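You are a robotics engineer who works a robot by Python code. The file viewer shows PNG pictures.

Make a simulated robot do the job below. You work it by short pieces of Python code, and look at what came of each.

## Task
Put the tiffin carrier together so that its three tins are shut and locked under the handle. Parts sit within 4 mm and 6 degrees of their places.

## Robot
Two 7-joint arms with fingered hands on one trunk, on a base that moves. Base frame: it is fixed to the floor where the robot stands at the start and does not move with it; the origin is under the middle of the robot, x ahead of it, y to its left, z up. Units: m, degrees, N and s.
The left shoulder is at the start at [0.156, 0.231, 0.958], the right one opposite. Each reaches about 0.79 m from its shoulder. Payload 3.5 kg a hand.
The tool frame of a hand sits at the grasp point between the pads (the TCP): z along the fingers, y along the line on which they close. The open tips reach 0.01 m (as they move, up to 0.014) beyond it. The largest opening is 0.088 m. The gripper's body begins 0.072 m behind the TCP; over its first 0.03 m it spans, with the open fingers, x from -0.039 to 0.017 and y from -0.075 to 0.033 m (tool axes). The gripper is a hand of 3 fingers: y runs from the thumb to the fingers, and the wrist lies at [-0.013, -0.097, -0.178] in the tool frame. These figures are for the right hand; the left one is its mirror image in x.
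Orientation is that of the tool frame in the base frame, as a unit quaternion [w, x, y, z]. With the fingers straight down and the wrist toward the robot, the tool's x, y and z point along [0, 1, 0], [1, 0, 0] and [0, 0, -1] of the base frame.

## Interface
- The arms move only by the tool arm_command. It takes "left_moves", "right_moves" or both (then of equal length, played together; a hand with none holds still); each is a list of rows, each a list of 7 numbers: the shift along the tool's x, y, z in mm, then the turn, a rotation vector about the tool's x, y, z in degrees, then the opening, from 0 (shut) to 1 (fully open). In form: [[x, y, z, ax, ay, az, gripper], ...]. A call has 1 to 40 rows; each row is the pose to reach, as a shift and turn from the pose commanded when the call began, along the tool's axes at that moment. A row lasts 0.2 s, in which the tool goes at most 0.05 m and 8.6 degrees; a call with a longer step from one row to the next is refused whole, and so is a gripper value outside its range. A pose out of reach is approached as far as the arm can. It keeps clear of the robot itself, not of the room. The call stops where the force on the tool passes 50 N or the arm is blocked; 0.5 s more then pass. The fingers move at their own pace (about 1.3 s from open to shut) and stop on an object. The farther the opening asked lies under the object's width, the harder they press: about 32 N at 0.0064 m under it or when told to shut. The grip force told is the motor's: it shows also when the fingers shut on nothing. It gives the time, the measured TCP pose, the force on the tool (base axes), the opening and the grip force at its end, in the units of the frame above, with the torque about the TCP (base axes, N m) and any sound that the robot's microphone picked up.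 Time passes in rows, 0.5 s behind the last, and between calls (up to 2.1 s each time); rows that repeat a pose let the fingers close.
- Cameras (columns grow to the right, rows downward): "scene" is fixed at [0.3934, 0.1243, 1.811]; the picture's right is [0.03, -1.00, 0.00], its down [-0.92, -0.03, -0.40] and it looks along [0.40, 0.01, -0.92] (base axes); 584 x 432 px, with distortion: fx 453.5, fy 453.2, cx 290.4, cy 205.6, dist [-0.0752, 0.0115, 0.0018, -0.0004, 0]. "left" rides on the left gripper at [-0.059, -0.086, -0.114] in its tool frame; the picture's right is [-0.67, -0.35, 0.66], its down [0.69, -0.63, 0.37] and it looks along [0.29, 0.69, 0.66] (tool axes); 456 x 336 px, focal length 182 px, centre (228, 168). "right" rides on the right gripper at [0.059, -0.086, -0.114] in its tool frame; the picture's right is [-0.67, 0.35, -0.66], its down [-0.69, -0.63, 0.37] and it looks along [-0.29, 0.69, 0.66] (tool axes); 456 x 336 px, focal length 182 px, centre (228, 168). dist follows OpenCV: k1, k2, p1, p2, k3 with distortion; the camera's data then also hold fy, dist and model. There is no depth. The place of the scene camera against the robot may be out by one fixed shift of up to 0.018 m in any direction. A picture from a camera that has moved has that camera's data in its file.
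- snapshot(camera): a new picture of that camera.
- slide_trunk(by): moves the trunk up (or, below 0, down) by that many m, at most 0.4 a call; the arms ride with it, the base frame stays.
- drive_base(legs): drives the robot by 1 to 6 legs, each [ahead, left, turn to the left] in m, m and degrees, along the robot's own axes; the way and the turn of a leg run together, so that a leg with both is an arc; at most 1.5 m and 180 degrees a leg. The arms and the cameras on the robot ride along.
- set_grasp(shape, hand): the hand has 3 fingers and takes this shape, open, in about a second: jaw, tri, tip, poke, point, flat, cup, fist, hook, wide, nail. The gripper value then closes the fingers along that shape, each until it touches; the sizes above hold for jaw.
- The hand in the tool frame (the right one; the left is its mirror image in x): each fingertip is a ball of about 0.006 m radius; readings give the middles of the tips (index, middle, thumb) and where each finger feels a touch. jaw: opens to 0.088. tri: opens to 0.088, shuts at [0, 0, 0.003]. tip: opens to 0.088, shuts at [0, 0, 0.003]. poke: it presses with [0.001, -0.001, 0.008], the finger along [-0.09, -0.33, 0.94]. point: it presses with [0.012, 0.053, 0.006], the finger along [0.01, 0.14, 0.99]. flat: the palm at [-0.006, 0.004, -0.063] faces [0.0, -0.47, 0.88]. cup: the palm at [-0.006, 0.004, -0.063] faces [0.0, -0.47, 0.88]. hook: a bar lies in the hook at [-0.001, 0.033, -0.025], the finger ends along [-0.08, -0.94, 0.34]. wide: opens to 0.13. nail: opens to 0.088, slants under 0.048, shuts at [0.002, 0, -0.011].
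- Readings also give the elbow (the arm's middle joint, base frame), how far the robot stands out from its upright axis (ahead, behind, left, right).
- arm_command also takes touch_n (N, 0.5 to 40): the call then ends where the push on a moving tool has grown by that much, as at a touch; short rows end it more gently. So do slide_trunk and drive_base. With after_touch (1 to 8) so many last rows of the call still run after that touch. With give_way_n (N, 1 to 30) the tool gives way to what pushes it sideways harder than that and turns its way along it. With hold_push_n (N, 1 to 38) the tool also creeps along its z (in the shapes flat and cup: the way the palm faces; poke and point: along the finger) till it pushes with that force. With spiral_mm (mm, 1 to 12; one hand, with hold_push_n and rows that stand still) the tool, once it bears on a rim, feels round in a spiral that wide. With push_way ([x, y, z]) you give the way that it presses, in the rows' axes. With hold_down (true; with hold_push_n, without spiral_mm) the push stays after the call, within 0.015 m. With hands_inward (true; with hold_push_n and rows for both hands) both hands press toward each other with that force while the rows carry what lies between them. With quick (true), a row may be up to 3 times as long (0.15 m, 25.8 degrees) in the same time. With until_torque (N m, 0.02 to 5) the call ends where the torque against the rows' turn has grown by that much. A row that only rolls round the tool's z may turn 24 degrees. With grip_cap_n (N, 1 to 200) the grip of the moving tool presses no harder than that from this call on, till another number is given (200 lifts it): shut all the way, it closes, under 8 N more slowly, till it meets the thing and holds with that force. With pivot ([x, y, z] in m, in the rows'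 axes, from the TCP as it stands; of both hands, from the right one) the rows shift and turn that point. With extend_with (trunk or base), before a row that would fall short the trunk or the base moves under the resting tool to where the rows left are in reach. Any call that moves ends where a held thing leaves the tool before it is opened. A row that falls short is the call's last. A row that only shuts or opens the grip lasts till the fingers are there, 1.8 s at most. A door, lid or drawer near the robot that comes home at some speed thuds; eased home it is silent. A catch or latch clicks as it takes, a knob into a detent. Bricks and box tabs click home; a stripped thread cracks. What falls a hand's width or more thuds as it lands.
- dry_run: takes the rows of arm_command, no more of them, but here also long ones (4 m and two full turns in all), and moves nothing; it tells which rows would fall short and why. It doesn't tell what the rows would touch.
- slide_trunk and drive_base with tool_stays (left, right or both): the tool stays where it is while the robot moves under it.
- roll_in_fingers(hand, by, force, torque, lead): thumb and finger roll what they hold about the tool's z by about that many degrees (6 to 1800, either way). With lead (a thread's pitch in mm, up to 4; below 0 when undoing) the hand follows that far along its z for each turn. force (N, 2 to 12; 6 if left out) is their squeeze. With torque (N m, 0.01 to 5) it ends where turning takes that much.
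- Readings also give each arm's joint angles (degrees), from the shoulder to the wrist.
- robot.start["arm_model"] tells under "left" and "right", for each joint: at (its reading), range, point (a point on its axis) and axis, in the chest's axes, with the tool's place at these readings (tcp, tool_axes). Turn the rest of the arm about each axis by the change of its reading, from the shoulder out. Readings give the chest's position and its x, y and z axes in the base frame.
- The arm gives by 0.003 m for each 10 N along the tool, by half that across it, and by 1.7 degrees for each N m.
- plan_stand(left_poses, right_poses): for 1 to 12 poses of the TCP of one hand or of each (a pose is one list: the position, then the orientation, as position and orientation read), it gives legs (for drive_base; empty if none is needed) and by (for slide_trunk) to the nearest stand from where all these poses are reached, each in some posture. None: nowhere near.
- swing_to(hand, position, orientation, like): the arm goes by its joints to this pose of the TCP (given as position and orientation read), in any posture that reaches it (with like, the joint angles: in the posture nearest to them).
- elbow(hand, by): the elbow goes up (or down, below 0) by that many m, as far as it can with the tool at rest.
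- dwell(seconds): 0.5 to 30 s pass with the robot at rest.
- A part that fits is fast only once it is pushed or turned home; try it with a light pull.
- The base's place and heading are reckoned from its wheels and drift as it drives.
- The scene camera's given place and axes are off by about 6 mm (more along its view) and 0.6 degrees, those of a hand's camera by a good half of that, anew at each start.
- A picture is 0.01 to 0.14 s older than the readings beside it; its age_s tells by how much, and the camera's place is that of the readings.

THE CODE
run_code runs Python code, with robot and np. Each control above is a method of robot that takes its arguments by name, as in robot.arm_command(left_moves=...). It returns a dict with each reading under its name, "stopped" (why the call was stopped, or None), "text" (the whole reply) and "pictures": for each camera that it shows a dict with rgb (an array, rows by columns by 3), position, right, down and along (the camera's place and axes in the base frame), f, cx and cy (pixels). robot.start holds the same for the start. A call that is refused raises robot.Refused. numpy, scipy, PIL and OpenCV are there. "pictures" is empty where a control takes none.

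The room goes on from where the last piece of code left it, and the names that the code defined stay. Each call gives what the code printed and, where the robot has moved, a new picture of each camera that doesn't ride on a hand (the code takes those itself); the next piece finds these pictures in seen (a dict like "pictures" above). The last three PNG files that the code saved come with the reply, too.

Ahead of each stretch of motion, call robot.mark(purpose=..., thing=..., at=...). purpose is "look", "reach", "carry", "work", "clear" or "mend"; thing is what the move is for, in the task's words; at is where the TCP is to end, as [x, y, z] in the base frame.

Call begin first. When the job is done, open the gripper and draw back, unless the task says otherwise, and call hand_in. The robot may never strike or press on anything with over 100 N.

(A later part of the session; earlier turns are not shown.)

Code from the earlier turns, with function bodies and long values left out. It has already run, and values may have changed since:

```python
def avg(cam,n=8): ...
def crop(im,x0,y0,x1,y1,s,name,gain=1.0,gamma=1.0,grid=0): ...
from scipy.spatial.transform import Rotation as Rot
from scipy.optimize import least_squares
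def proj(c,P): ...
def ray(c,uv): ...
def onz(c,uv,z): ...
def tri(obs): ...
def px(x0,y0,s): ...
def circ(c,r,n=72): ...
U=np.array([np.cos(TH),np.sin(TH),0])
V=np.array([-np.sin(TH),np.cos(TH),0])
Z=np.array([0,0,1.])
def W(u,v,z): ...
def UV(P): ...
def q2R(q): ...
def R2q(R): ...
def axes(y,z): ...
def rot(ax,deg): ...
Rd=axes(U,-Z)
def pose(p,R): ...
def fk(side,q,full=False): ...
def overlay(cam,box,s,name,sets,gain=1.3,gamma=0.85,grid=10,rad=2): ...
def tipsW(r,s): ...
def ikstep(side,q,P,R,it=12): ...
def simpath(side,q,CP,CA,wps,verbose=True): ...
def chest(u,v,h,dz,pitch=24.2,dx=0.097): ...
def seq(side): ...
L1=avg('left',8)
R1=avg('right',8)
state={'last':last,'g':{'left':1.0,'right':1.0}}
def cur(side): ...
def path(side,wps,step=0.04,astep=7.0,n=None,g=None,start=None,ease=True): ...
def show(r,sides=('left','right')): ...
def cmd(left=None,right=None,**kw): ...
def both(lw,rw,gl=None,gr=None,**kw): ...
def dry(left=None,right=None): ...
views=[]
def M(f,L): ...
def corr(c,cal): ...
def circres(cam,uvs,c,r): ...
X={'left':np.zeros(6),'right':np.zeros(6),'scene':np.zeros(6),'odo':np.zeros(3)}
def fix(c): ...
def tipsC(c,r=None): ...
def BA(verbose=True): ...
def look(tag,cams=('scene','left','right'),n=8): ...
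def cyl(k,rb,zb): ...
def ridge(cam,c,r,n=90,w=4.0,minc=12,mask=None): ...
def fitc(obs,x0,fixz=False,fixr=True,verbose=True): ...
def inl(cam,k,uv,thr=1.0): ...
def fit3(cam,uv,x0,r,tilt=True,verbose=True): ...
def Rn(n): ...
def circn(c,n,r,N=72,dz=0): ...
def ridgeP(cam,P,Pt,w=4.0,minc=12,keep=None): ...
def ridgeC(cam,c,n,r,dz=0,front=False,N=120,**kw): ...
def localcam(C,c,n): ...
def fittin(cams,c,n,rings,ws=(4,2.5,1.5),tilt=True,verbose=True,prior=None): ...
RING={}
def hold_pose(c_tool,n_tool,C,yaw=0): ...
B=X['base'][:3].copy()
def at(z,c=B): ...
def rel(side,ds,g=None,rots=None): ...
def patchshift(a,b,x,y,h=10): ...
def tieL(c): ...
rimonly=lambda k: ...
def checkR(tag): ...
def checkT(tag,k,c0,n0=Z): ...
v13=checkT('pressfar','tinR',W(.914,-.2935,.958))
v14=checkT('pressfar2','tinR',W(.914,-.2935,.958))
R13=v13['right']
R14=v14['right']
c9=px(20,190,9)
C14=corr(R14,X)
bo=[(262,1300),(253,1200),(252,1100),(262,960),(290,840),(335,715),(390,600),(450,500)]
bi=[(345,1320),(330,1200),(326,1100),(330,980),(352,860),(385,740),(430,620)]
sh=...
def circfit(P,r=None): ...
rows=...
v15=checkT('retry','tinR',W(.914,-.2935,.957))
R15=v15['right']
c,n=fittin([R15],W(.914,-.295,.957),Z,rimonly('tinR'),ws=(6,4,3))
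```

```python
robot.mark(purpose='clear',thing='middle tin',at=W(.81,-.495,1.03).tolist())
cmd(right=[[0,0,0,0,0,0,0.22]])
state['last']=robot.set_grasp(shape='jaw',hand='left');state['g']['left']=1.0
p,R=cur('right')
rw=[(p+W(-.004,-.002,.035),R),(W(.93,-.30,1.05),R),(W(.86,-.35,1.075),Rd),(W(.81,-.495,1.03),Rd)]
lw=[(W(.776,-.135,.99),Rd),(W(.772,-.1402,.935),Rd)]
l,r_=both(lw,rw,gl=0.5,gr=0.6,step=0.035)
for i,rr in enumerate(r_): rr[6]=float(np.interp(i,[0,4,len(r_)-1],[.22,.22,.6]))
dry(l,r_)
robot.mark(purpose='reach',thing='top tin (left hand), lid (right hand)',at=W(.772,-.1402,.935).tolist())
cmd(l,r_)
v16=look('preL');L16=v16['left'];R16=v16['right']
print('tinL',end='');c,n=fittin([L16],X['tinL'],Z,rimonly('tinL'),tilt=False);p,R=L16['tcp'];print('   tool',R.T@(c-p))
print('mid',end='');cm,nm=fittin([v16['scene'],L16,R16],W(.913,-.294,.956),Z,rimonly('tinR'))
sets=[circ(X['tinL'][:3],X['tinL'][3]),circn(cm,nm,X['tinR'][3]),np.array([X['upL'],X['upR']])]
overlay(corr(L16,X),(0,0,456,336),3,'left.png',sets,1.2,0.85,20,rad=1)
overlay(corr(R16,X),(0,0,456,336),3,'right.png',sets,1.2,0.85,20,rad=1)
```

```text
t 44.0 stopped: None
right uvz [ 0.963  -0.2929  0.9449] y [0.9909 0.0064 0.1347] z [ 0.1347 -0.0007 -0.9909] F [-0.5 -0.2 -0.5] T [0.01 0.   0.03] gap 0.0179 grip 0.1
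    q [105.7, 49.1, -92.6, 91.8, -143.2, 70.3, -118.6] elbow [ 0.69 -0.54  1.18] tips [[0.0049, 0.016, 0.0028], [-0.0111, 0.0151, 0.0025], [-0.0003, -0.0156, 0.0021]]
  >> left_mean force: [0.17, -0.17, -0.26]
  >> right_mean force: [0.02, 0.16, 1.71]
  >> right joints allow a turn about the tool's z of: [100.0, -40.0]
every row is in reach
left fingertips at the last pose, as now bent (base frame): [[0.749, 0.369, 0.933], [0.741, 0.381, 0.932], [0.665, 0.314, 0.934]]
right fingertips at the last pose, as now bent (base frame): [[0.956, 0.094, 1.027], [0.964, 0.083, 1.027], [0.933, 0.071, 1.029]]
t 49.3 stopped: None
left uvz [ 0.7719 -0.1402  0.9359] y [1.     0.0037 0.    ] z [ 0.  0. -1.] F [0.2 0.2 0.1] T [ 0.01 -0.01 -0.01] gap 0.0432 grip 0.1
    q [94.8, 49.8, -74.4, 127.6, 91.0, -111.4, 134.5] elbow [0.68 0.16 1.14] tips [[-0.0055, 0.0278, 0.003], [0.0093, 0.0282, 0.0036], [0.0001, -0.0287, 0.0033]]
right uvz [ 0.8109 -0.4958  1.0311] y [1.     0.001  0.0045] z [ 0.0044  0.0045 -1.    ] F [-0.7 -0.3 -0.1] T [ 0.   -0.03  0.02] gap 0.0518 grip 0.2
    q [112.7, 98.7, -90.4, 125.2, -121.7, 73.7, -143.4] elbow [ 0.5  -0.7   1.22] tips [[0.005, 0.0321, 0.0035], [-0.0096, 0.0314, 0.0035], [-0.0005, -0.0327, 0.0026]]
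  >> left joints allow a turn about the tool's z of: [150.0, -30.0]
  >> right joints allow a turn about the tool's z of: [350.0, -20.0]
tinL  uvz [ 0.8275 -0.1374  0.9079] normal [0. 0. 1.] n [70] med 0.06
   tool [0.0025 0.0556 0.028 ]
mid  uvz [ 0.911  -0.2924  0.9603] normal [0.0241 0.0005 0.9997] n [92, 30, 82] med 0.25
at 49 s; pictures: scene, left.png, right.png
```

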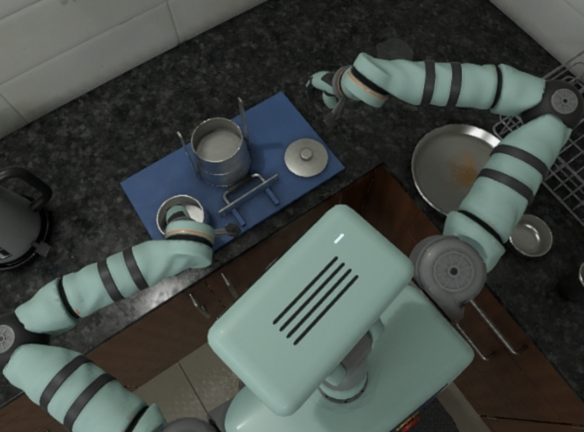

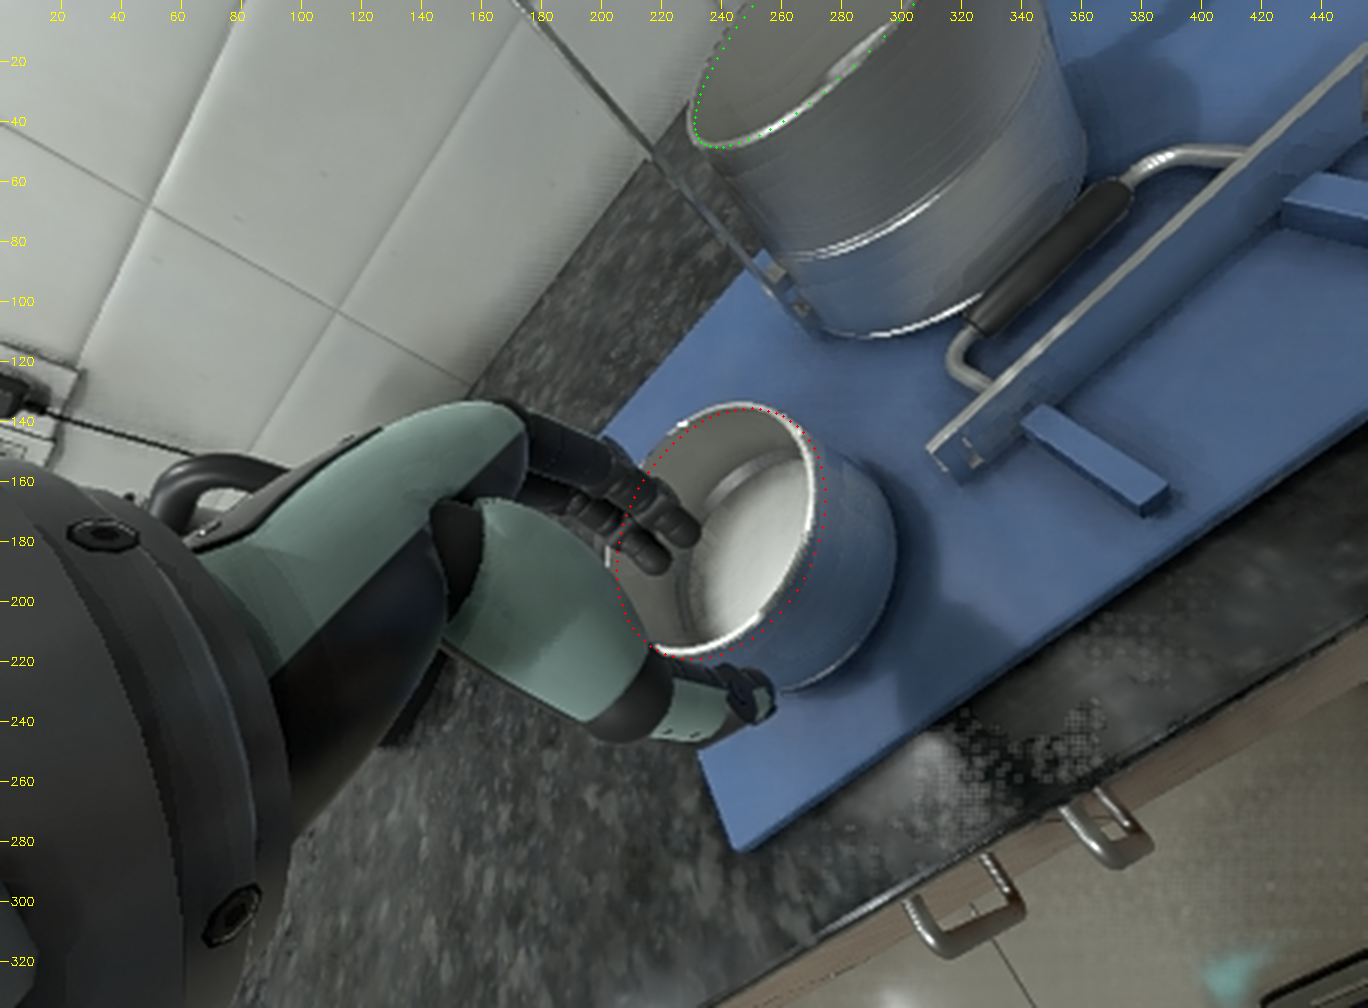

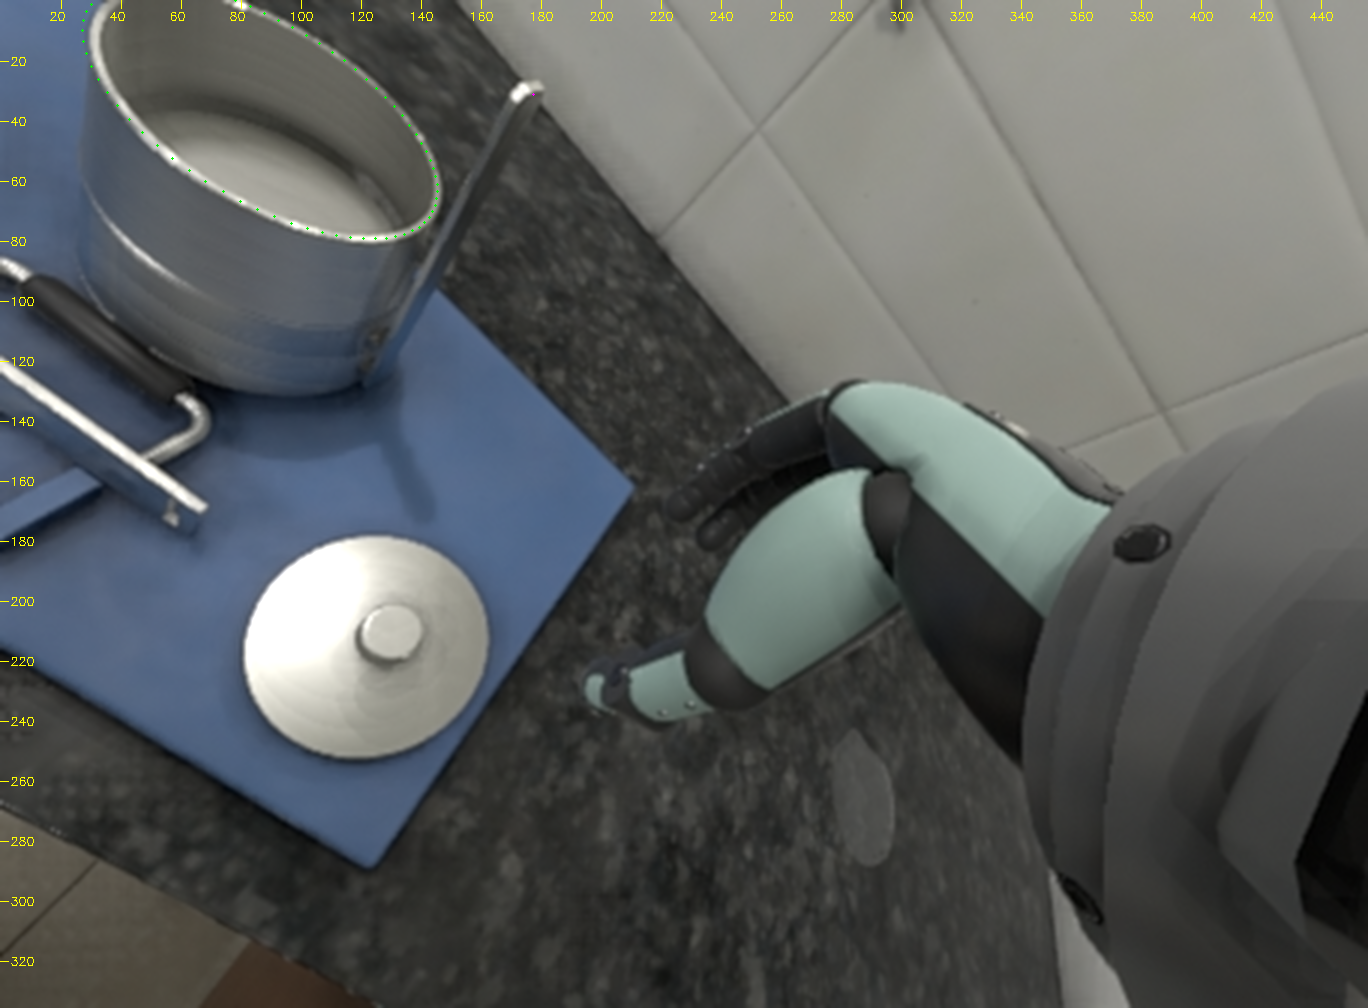

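```python
allc={'left':[L1],'right':[R1]}
for t,v in views:
    for s in('left','right'):
        if s in v: allc[s].append(v[s])
MOUNT={}
for s in allc:
    ps=[];Rs=[]
    for c in allc[s]:
        p,R=c['tcp'];ps.append(R.T@(c['position']-p));Rs.append(R.T@np.stack([c['right'],c['down'],c['along']],1))
    Rm=Rot.from_matrix(Rs).mean();MOUNT[s]=(np.mean(ps,0),Rm.as_matrix())
    print(s,np.mean(ps,0),np.std(ps,0),np.degrees(np.std((Rot.from_matrix(Rs)*Rm.inv()).as_rotvec(),0)))
def rigid(c):
    d=dict(c);p,R=c['tcp'];m,A=MOUNT[c['side']];d['position']=p+R@m;d['right'],d['down'],d['along']=(R@A).T;return d
print('tinL',end='');c,n=fittin([rigid(L16)],X['tinL'],Z,rimonly('tinL'),tilt=False);p,R=L16['tcp'];print('   tool',R.T@(c-p))
L16=avg('left',20)|{'side':'left','tcp':cur('left')};R16=avg('right',20)|{'side':'right','tcp':cur('right')}
crop(L16['rgb'],225,0,456,180,6,'left.png',1.5,0.8,10)
crop(R16['rgb'],0,0,190,190,7,'right.png',1.5,0.8,10)
crop(L16['rgb'],298,118,358,168,20,'a.png',1.8,0.9,10);
```

```text
left [-0.0595 -0.0851 -0.1144] [0.0004 0.0004 0.0012] [0.0124 0.0116 0.0324]
right [ 0.0587 -0.0864 -0.1131] [0.0013 0.0007 0.0008] [0.0737 0.0854 0.0748]
tinL  uvz [ 0.8262 -0.1381  0.9079] normal [0. 0. 1.] n [70] med 0.06
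   tool [0.0019 0.0543 0.028 ]
at 49 s; pictures: left.png, right.png, a.png
```

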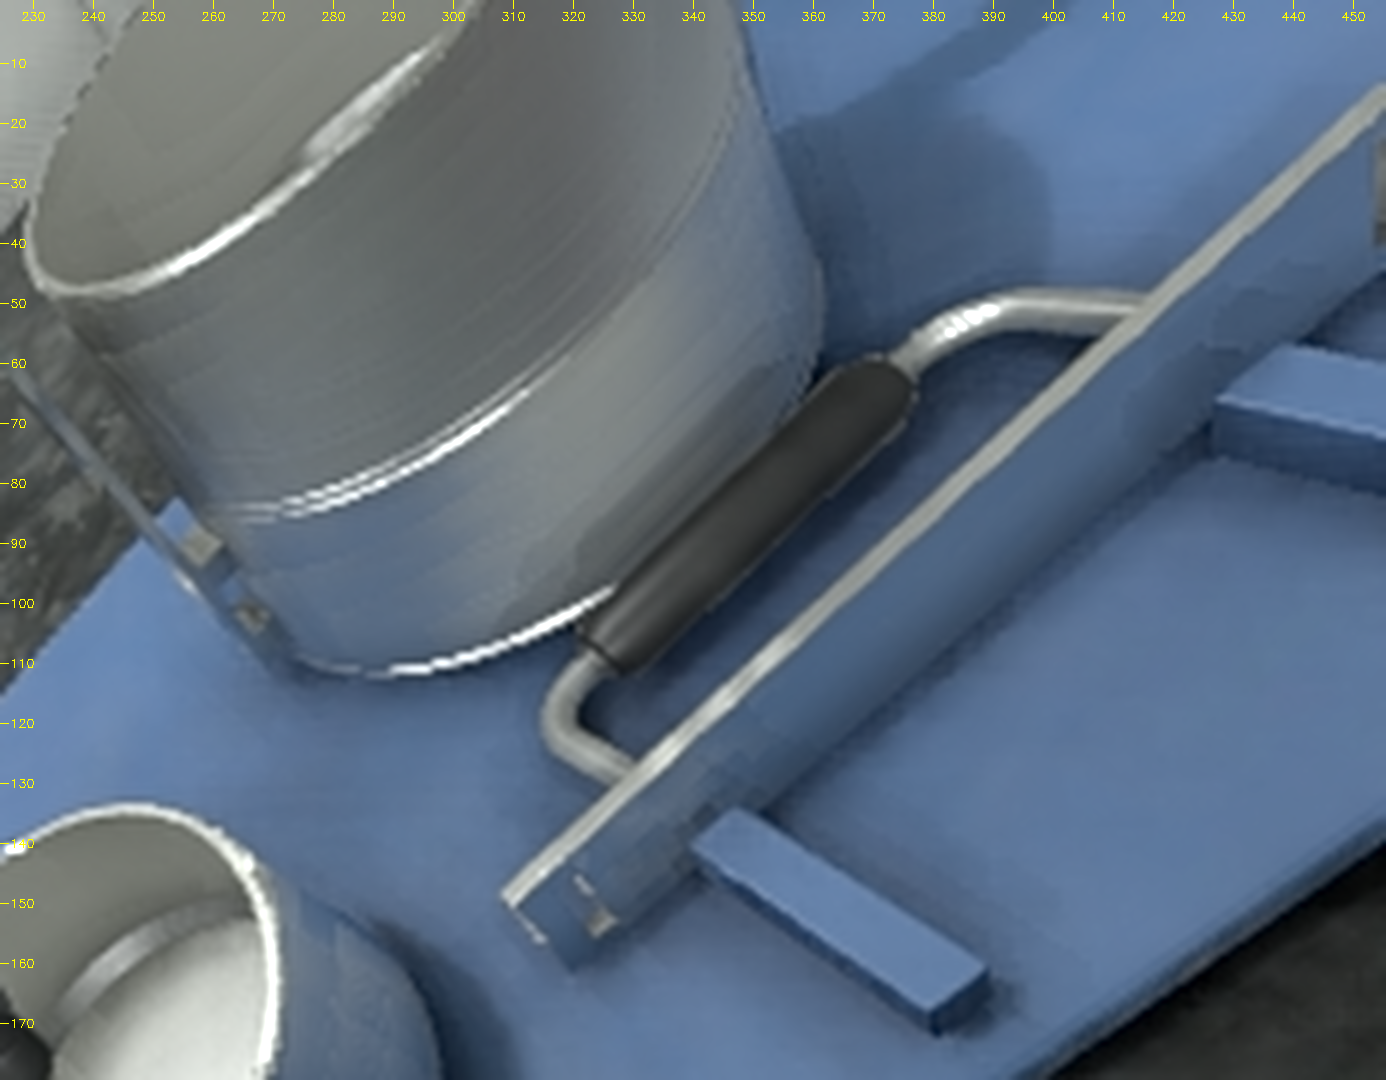

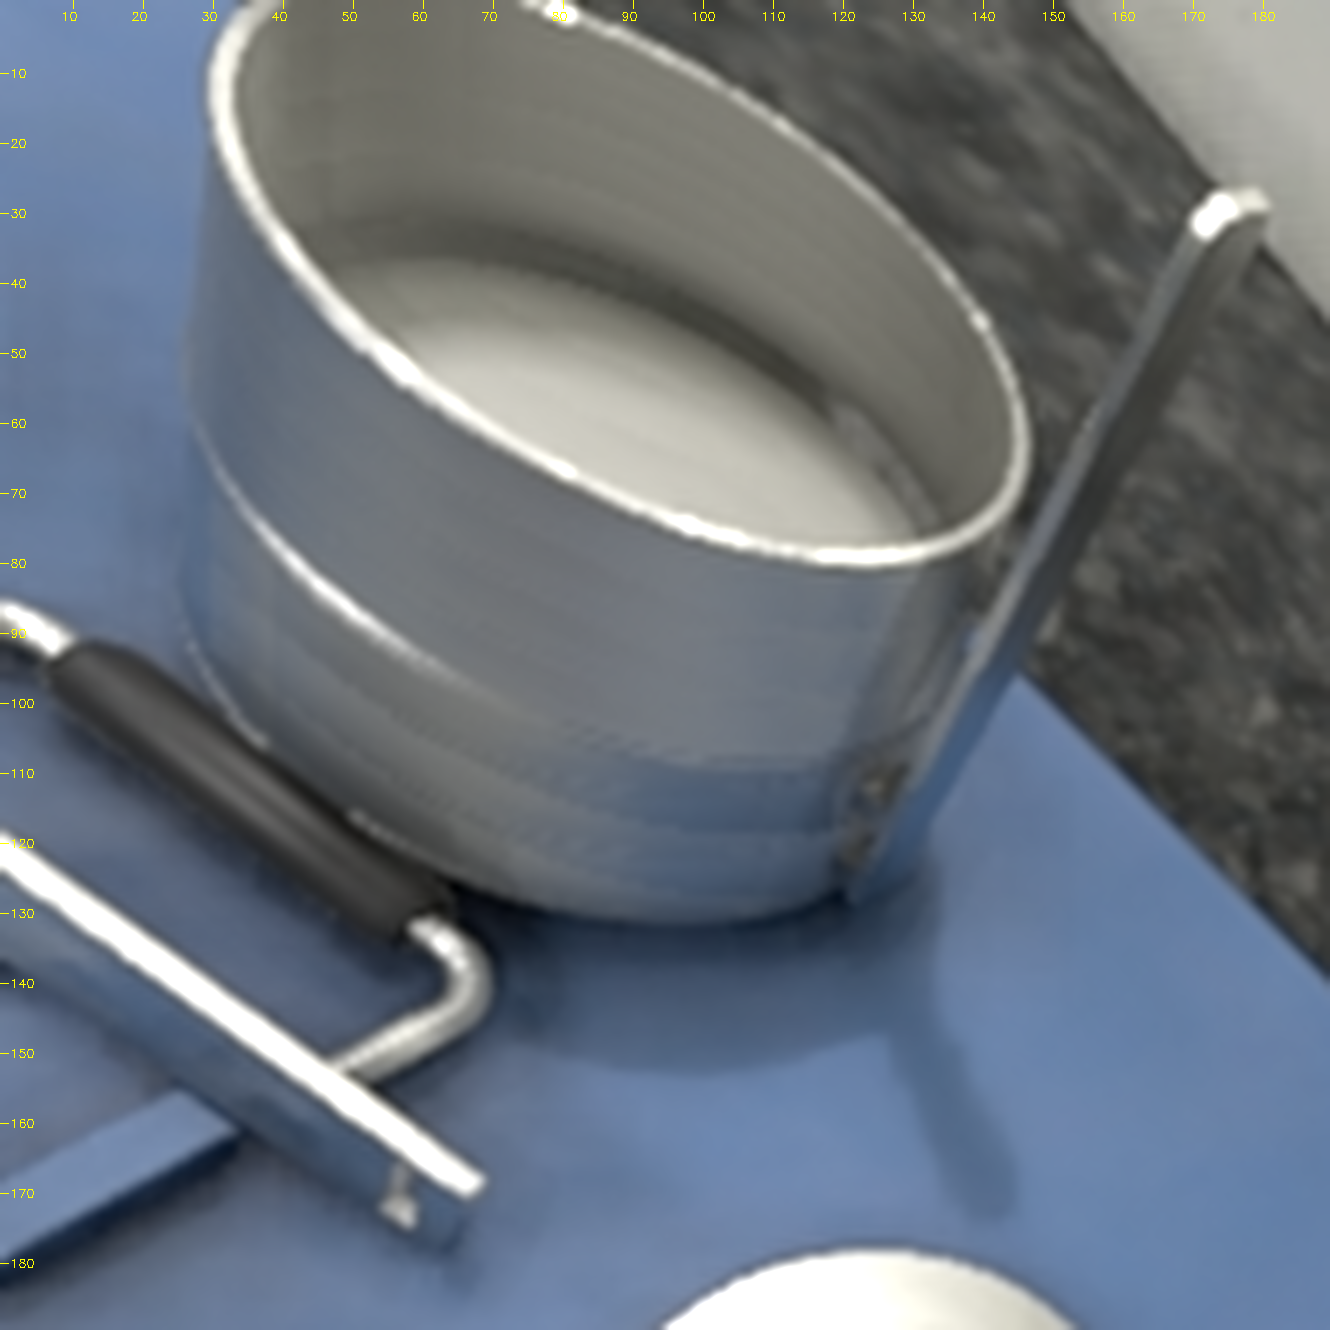

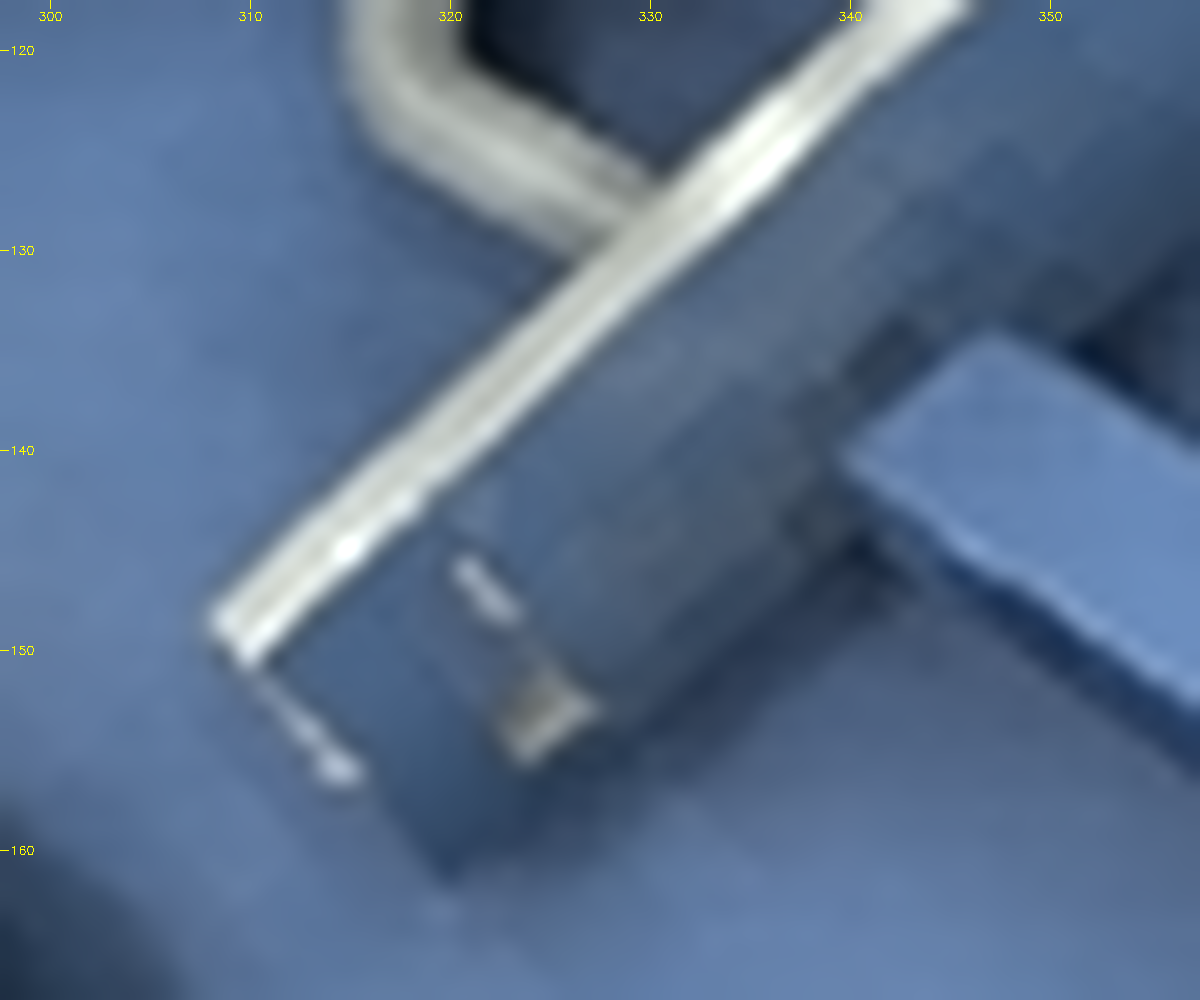

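```python
robot.mark(purpose='reach',thing='top tin',at=W(.774,-.1395,.889).tolist())
rows=[[0.3,0.8,6,0,0,0,.45],[0.7,1.8,17,0,0,0,.4],[0.9,2.5,30,0,0,0,.35],[0.9,2.5,41,0,0,0,.3],[0.9,2.5,47,0,0,0,.25]]
r=cmd(left=rows,touch_n=5)
if not r['stopped']:
    r=cmd(left=[[0,0,0,0,0,0,0.0]],grip_cap_n=200)
    v17=look('graspL',('left',));Lg=rigid(v17['left']);p,R=Lg['tcp']
    c,n=fittin([Lg],p+R@[.001,.052,-.019],Z,rimonly('tinL'),tilt=False);print('   tool',R.T@(c-p))
    robot.mark(purpose='carry',thing='top tin',at=W(.861,-.294,.992).tolist())
    rows=path('left',[(p+[0,0,0.06],R),(W(.772,-.15,1.005),rot(V,-4)@Rd)],step=0.025)
    r=cmd(left=rows)
    v18=look('liftL');Ll=rigid(v18['left']);p,R=Ll['tcp']
    ctL=np.array([.001,.054,-.015]);ntL=np.array([0,.09,-.996])
    RING['tinL']=[(X['tinL'][3],0,False),(.0555,-.051,True)]
    for cams in ([Ll],[Ll,v18['scene']]):
        c,n=fittin(cams,p+R@ctL,R@ntL,RING['tinL'],ws=(6,4,2.5,1.5));print('     tool',R.T@(c-p),R.T@n)
    sets=[circn(c,n,X['tinL'][3]),circn(c,n,.0555,dz=-.051)]
    overlay(corr(Ll,X),(130,50,360,270),6,'left.png',sets,1.3,0.8,20,rad=1)
    overlay(corr(v18['scene'],X),(120,130,250,260),8,'a.png',sets,1.3,0.8,20,rad=1)
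```

```text
t 51.7 stopped: None
left uvz [ 0.7748 -0.1407  0.8877] y [ 1.      0.0037 -0.0018] z [-0.0018 -0.0009 -1.    ] F [-0.3 -1.   0.8] T [-0.01 -0.01  0.01] gap 0.0204 grip 0.0
    q [88.4, 47.7, -77.4, 126.1, 81.3, -109.0, 133.7] elbow [0.68 0.16 1.1 ] tips [[-0.005, 0.0159, 0.0027], [0.0095, 0.0174, 0.0033], [0.0006, -0.016, 0.0021]]
  >> left joints allow a turn about the tool's z of: [170.0, -30.0]
t 53.4 stopped: None
left uvz [ 0.7746 -0.1406  0.8878] y [1.     0.0037 0.    ] z [ 0.  0. -1.] F [-0.2  0.4  0.1] T [ 0.02 -0.02 -0.06] gap 0.0 grip 32.0
    q [88.4, 47.7, -77.4, 126.2, 81.3, -109.1, 133.8] elbow [0.68 0.16 1.1 ] tips [[-0.0048, 0.004, 0.0026], [0.0094, 0.0052, 0.0029], [0.0001, -0.0064, 0.0011]]
  >> left_mean force: [-0.16, 0.08, -0.18]
  >> left_touch: [[-0.0046, 0.0007, 0.0037], [0.0104, 0.0019, 0.0029], [-0.0006, -0.0026, 0.0022]]
  >> right_mean force: [0.11, -0.02, -0.1]
  >> left joints allow a turn about the tool's z of: [170.0, -30.0]
  uvz [ 0.8289 -0.1381  0.9084] normal [0. 0. 1.] n [64] med 0.09
   tool [ 0.0023  0.0543 -0.0206]
t 55.3 stopped: None
left uvz [ 0.7727 -0.1508  1.0056] y [ 0.9977 -0.0054  0.0679] z [ 0.0679  0.0028 -0.9977] F [ 0.4 -0.4 -1.7] T [-0.    0.05  0.05] gap 0.0 grip 31.9
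    q [104.0, 51.0, -71.2, 127.7, 100.1, -115.0, 135.9] elbow [0.67 0.15 1.19] tips [[-0.0048, 0.004, 0.0026], [0.009, 0.0056, 0.004], [-0.0006, -0.0055, 0.0009]]
  >> left_touch: [[-0.0045, 0.0014, 0.0035], [0.0097, 0.0026, 0.0032], [-0.0006, -0.0019, 0.0019]]
  >> left joints allow a turn about the tool's z of: [140.0, -80.0]
  uvz [ 0.8299 -0.1489  1.0199] normal [0.1112 0.0363 0.9931] n [54, 20] med 0.18
     tool [ 0.0023  0.058  -0.0104] [ 0.0401  0.1781 -0.9832]
  uvz [ 0.8226 -0.149   1.025 ] normal [0.1236 0.0167 0.9922] n [52, 81] med 0.16
     tool [ 0.0021  0.0511 -0.016 ] [ 0.0205  0.1906 -0.9815]
at 55 s; pictures: scene, left.png, a.png
```

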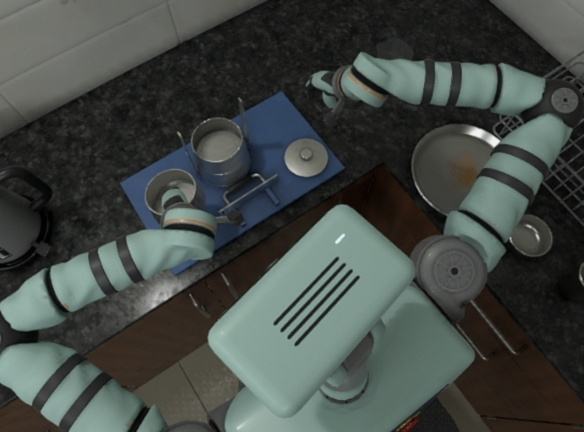

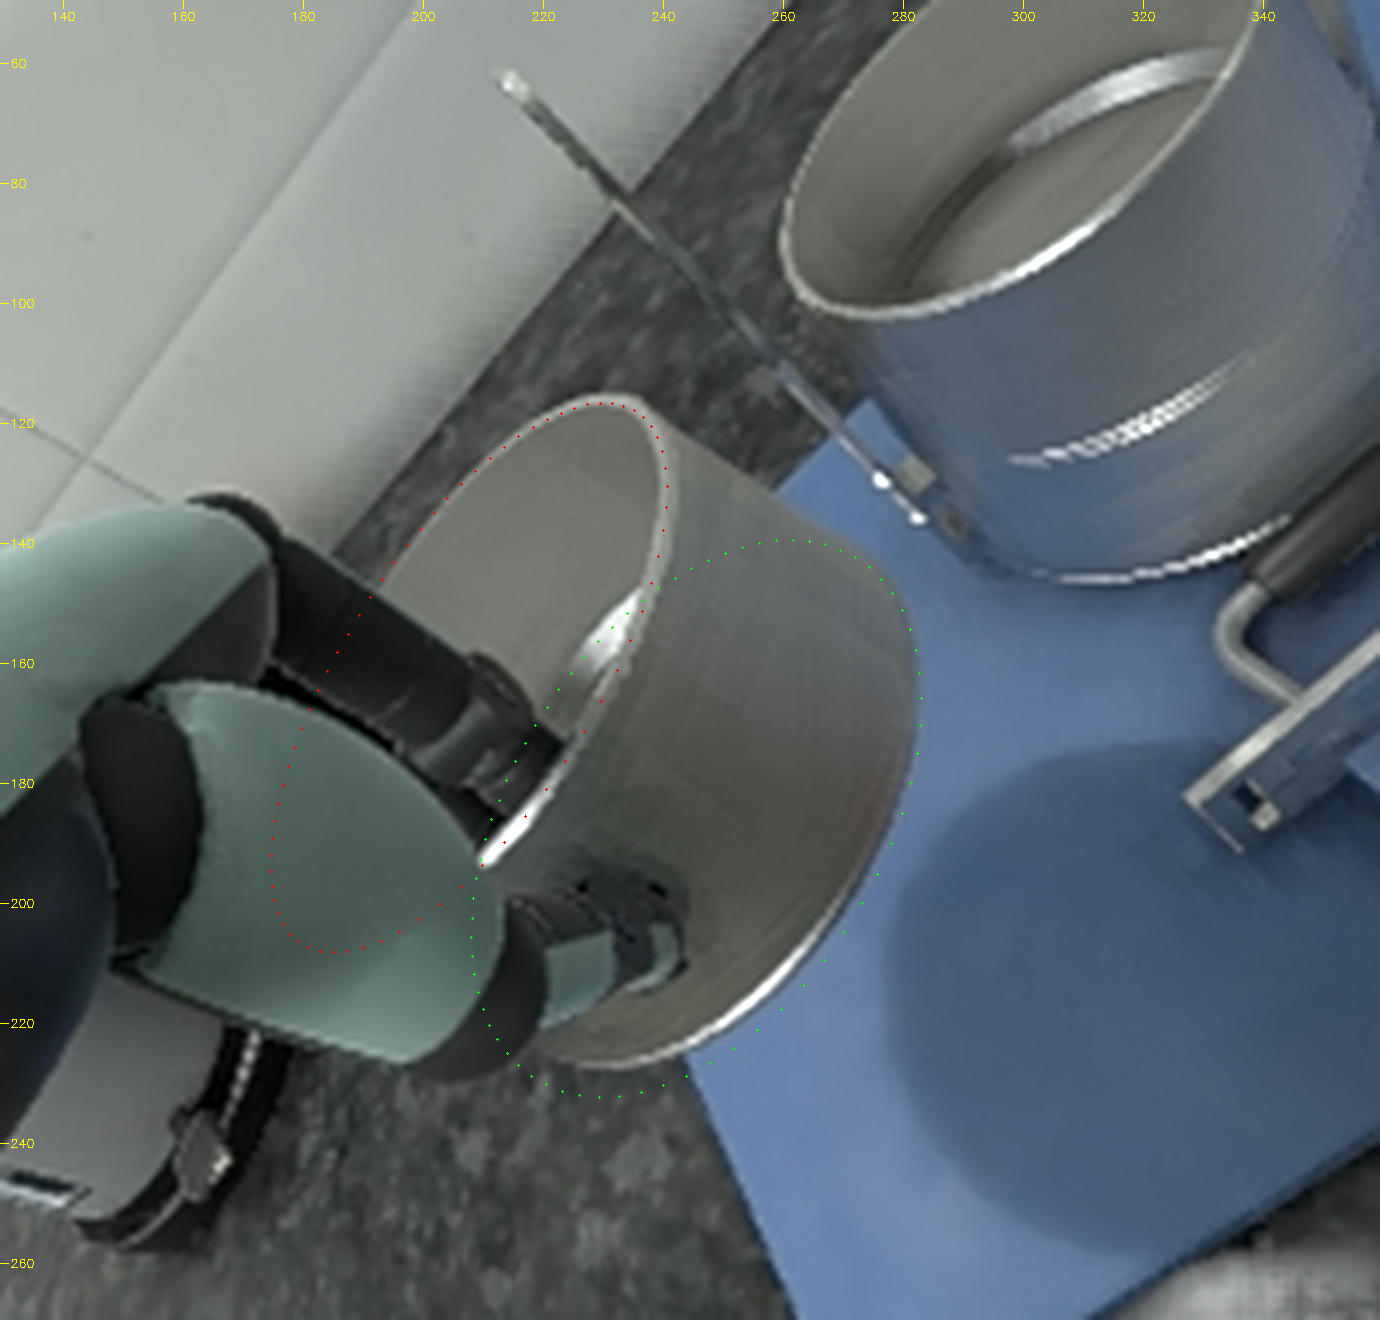

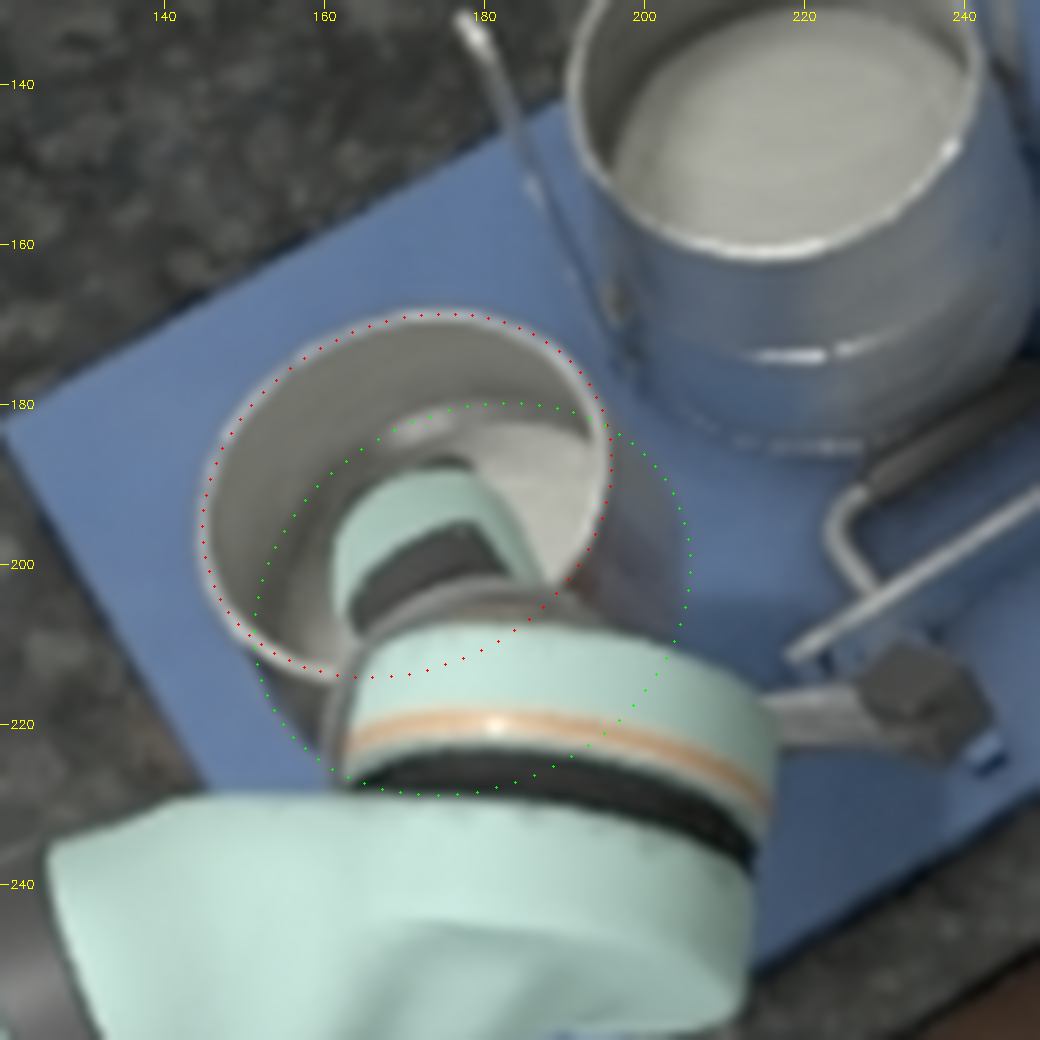

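```python
ctL=np.array([0.002,0.055,-0.012]);ntL=np.array([0.025,0.165,-0.986])
w=[hold_pose(ctL,ntL,W(.826,-.20,1.034)),hold_pose(ctL,ntL,W(.832,-.265,1.036)),hold_pose(ctL,ntL,W(.862,-.292,1.035)),hold_pose(ctL,ntL,W(.909,-.2935,1.028))]
rows=path('left',w,step=0.028)
dry(left=rows)
r=cmd(left=rows)
v19=look('overM',n=12);Ll=rigid(v19['left']);p,R=Ll['tcp']
for cams in ([Ll],[v19['scene'],v19['right']],[Ll,v19['scene'],v19['right']]):
    c,n=fittin(cams,p+R@ctL,R@ntL,RING['tinL'],ws=(5,3,2,1.5));print('     tool',R.T@(c-p),R.T@n,'foot',UV(c-0.055*n))
sets=[circn(c,n,X['tinL'][3]),circn(c,n,.0555,dz=-.051),circ(W(.912,-.2935,.957),.0552)]
overlay(corr(Ll,X),(130,70,360,290),6,'left.png',sets,1.3,0.8,20,rad=1)
overlay(corr(v19['right'],X),(0,0,200,150),6,'right.png',sets,1.3,0.8,20,rad=1)
overlay(corr(v19['scene'],X),(165,85,265,195),9,'a.png',sets,1.3,0.8,20,rad=1)
```

```text
every row is in reach
left fingertips at the last pose, as now bent (base frame): [[0.87, 0.269, 1.005], [0.863, 0.281, 1.005], [0.86, 0.267, 1.006]]
t 58.2 stopped: None
left uvz [ 0.8566 -0.2932  1.0088] y [0.9854 0.0027 0.1701] z [ 0.17    0.0217 -0.9852] F [-0.7  0.1 -1. ] T [-0.02  0.06  0.  ] gap 0.0 grip 31.6
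    q [108.1, 22.4, -73.0, 91.1, 87.7, -112.3, 126.4] elbow [0.7  0.01 1.17] tips [[-0.0048, 0.004, 0.0026], [0.0102, 0.0059, 0.0025], [-0.0006, -0.0055, 0.0009]]
  >> left_touch: [[-0.0041, 0.0016, 0.0028], [0.01, 0.0021, 0.0029], [0.0006, -0.0024, 0.0028]]
  >> left joints allow a turn about the tool's z of: [140.0, -40.0]
  uvz [ 0.9101 -0.291   1.0312] normal [-0.0131 -0.008   0.9999] n [38, 19] med 0.15
     tool [ 0.0023  0.0566 -0.0129] [ 0.013   0.1572 -0.9875] foot [ 0.9108 -0.2906  0.9762]
  uvz [ 0.9109 -0.2916  1.0243] normal [0.0447 0.039  0.9982] n [94, 2, 38, 5] med 0.21
     tool [ 0.0016  0.0562 -0.006 ] [ 0.0596  0.214  -0.975 ] foot [ 0.9085 -0.2937  0.9694]
  uvz [ 0.9126 -0.2912  1.0242] normal [0.083  0.0622 0.9946] n [40, 6, 91, 2, 20, 19] med 0.38
     tool [ 0.002   0.0579 -0.0056] [ 0.0825  0.2512 -0.9644] foot [ 0.9081 -0.2946  0.9695]
at 58 s; pictures: scene, left.png, right.png, a.png
```

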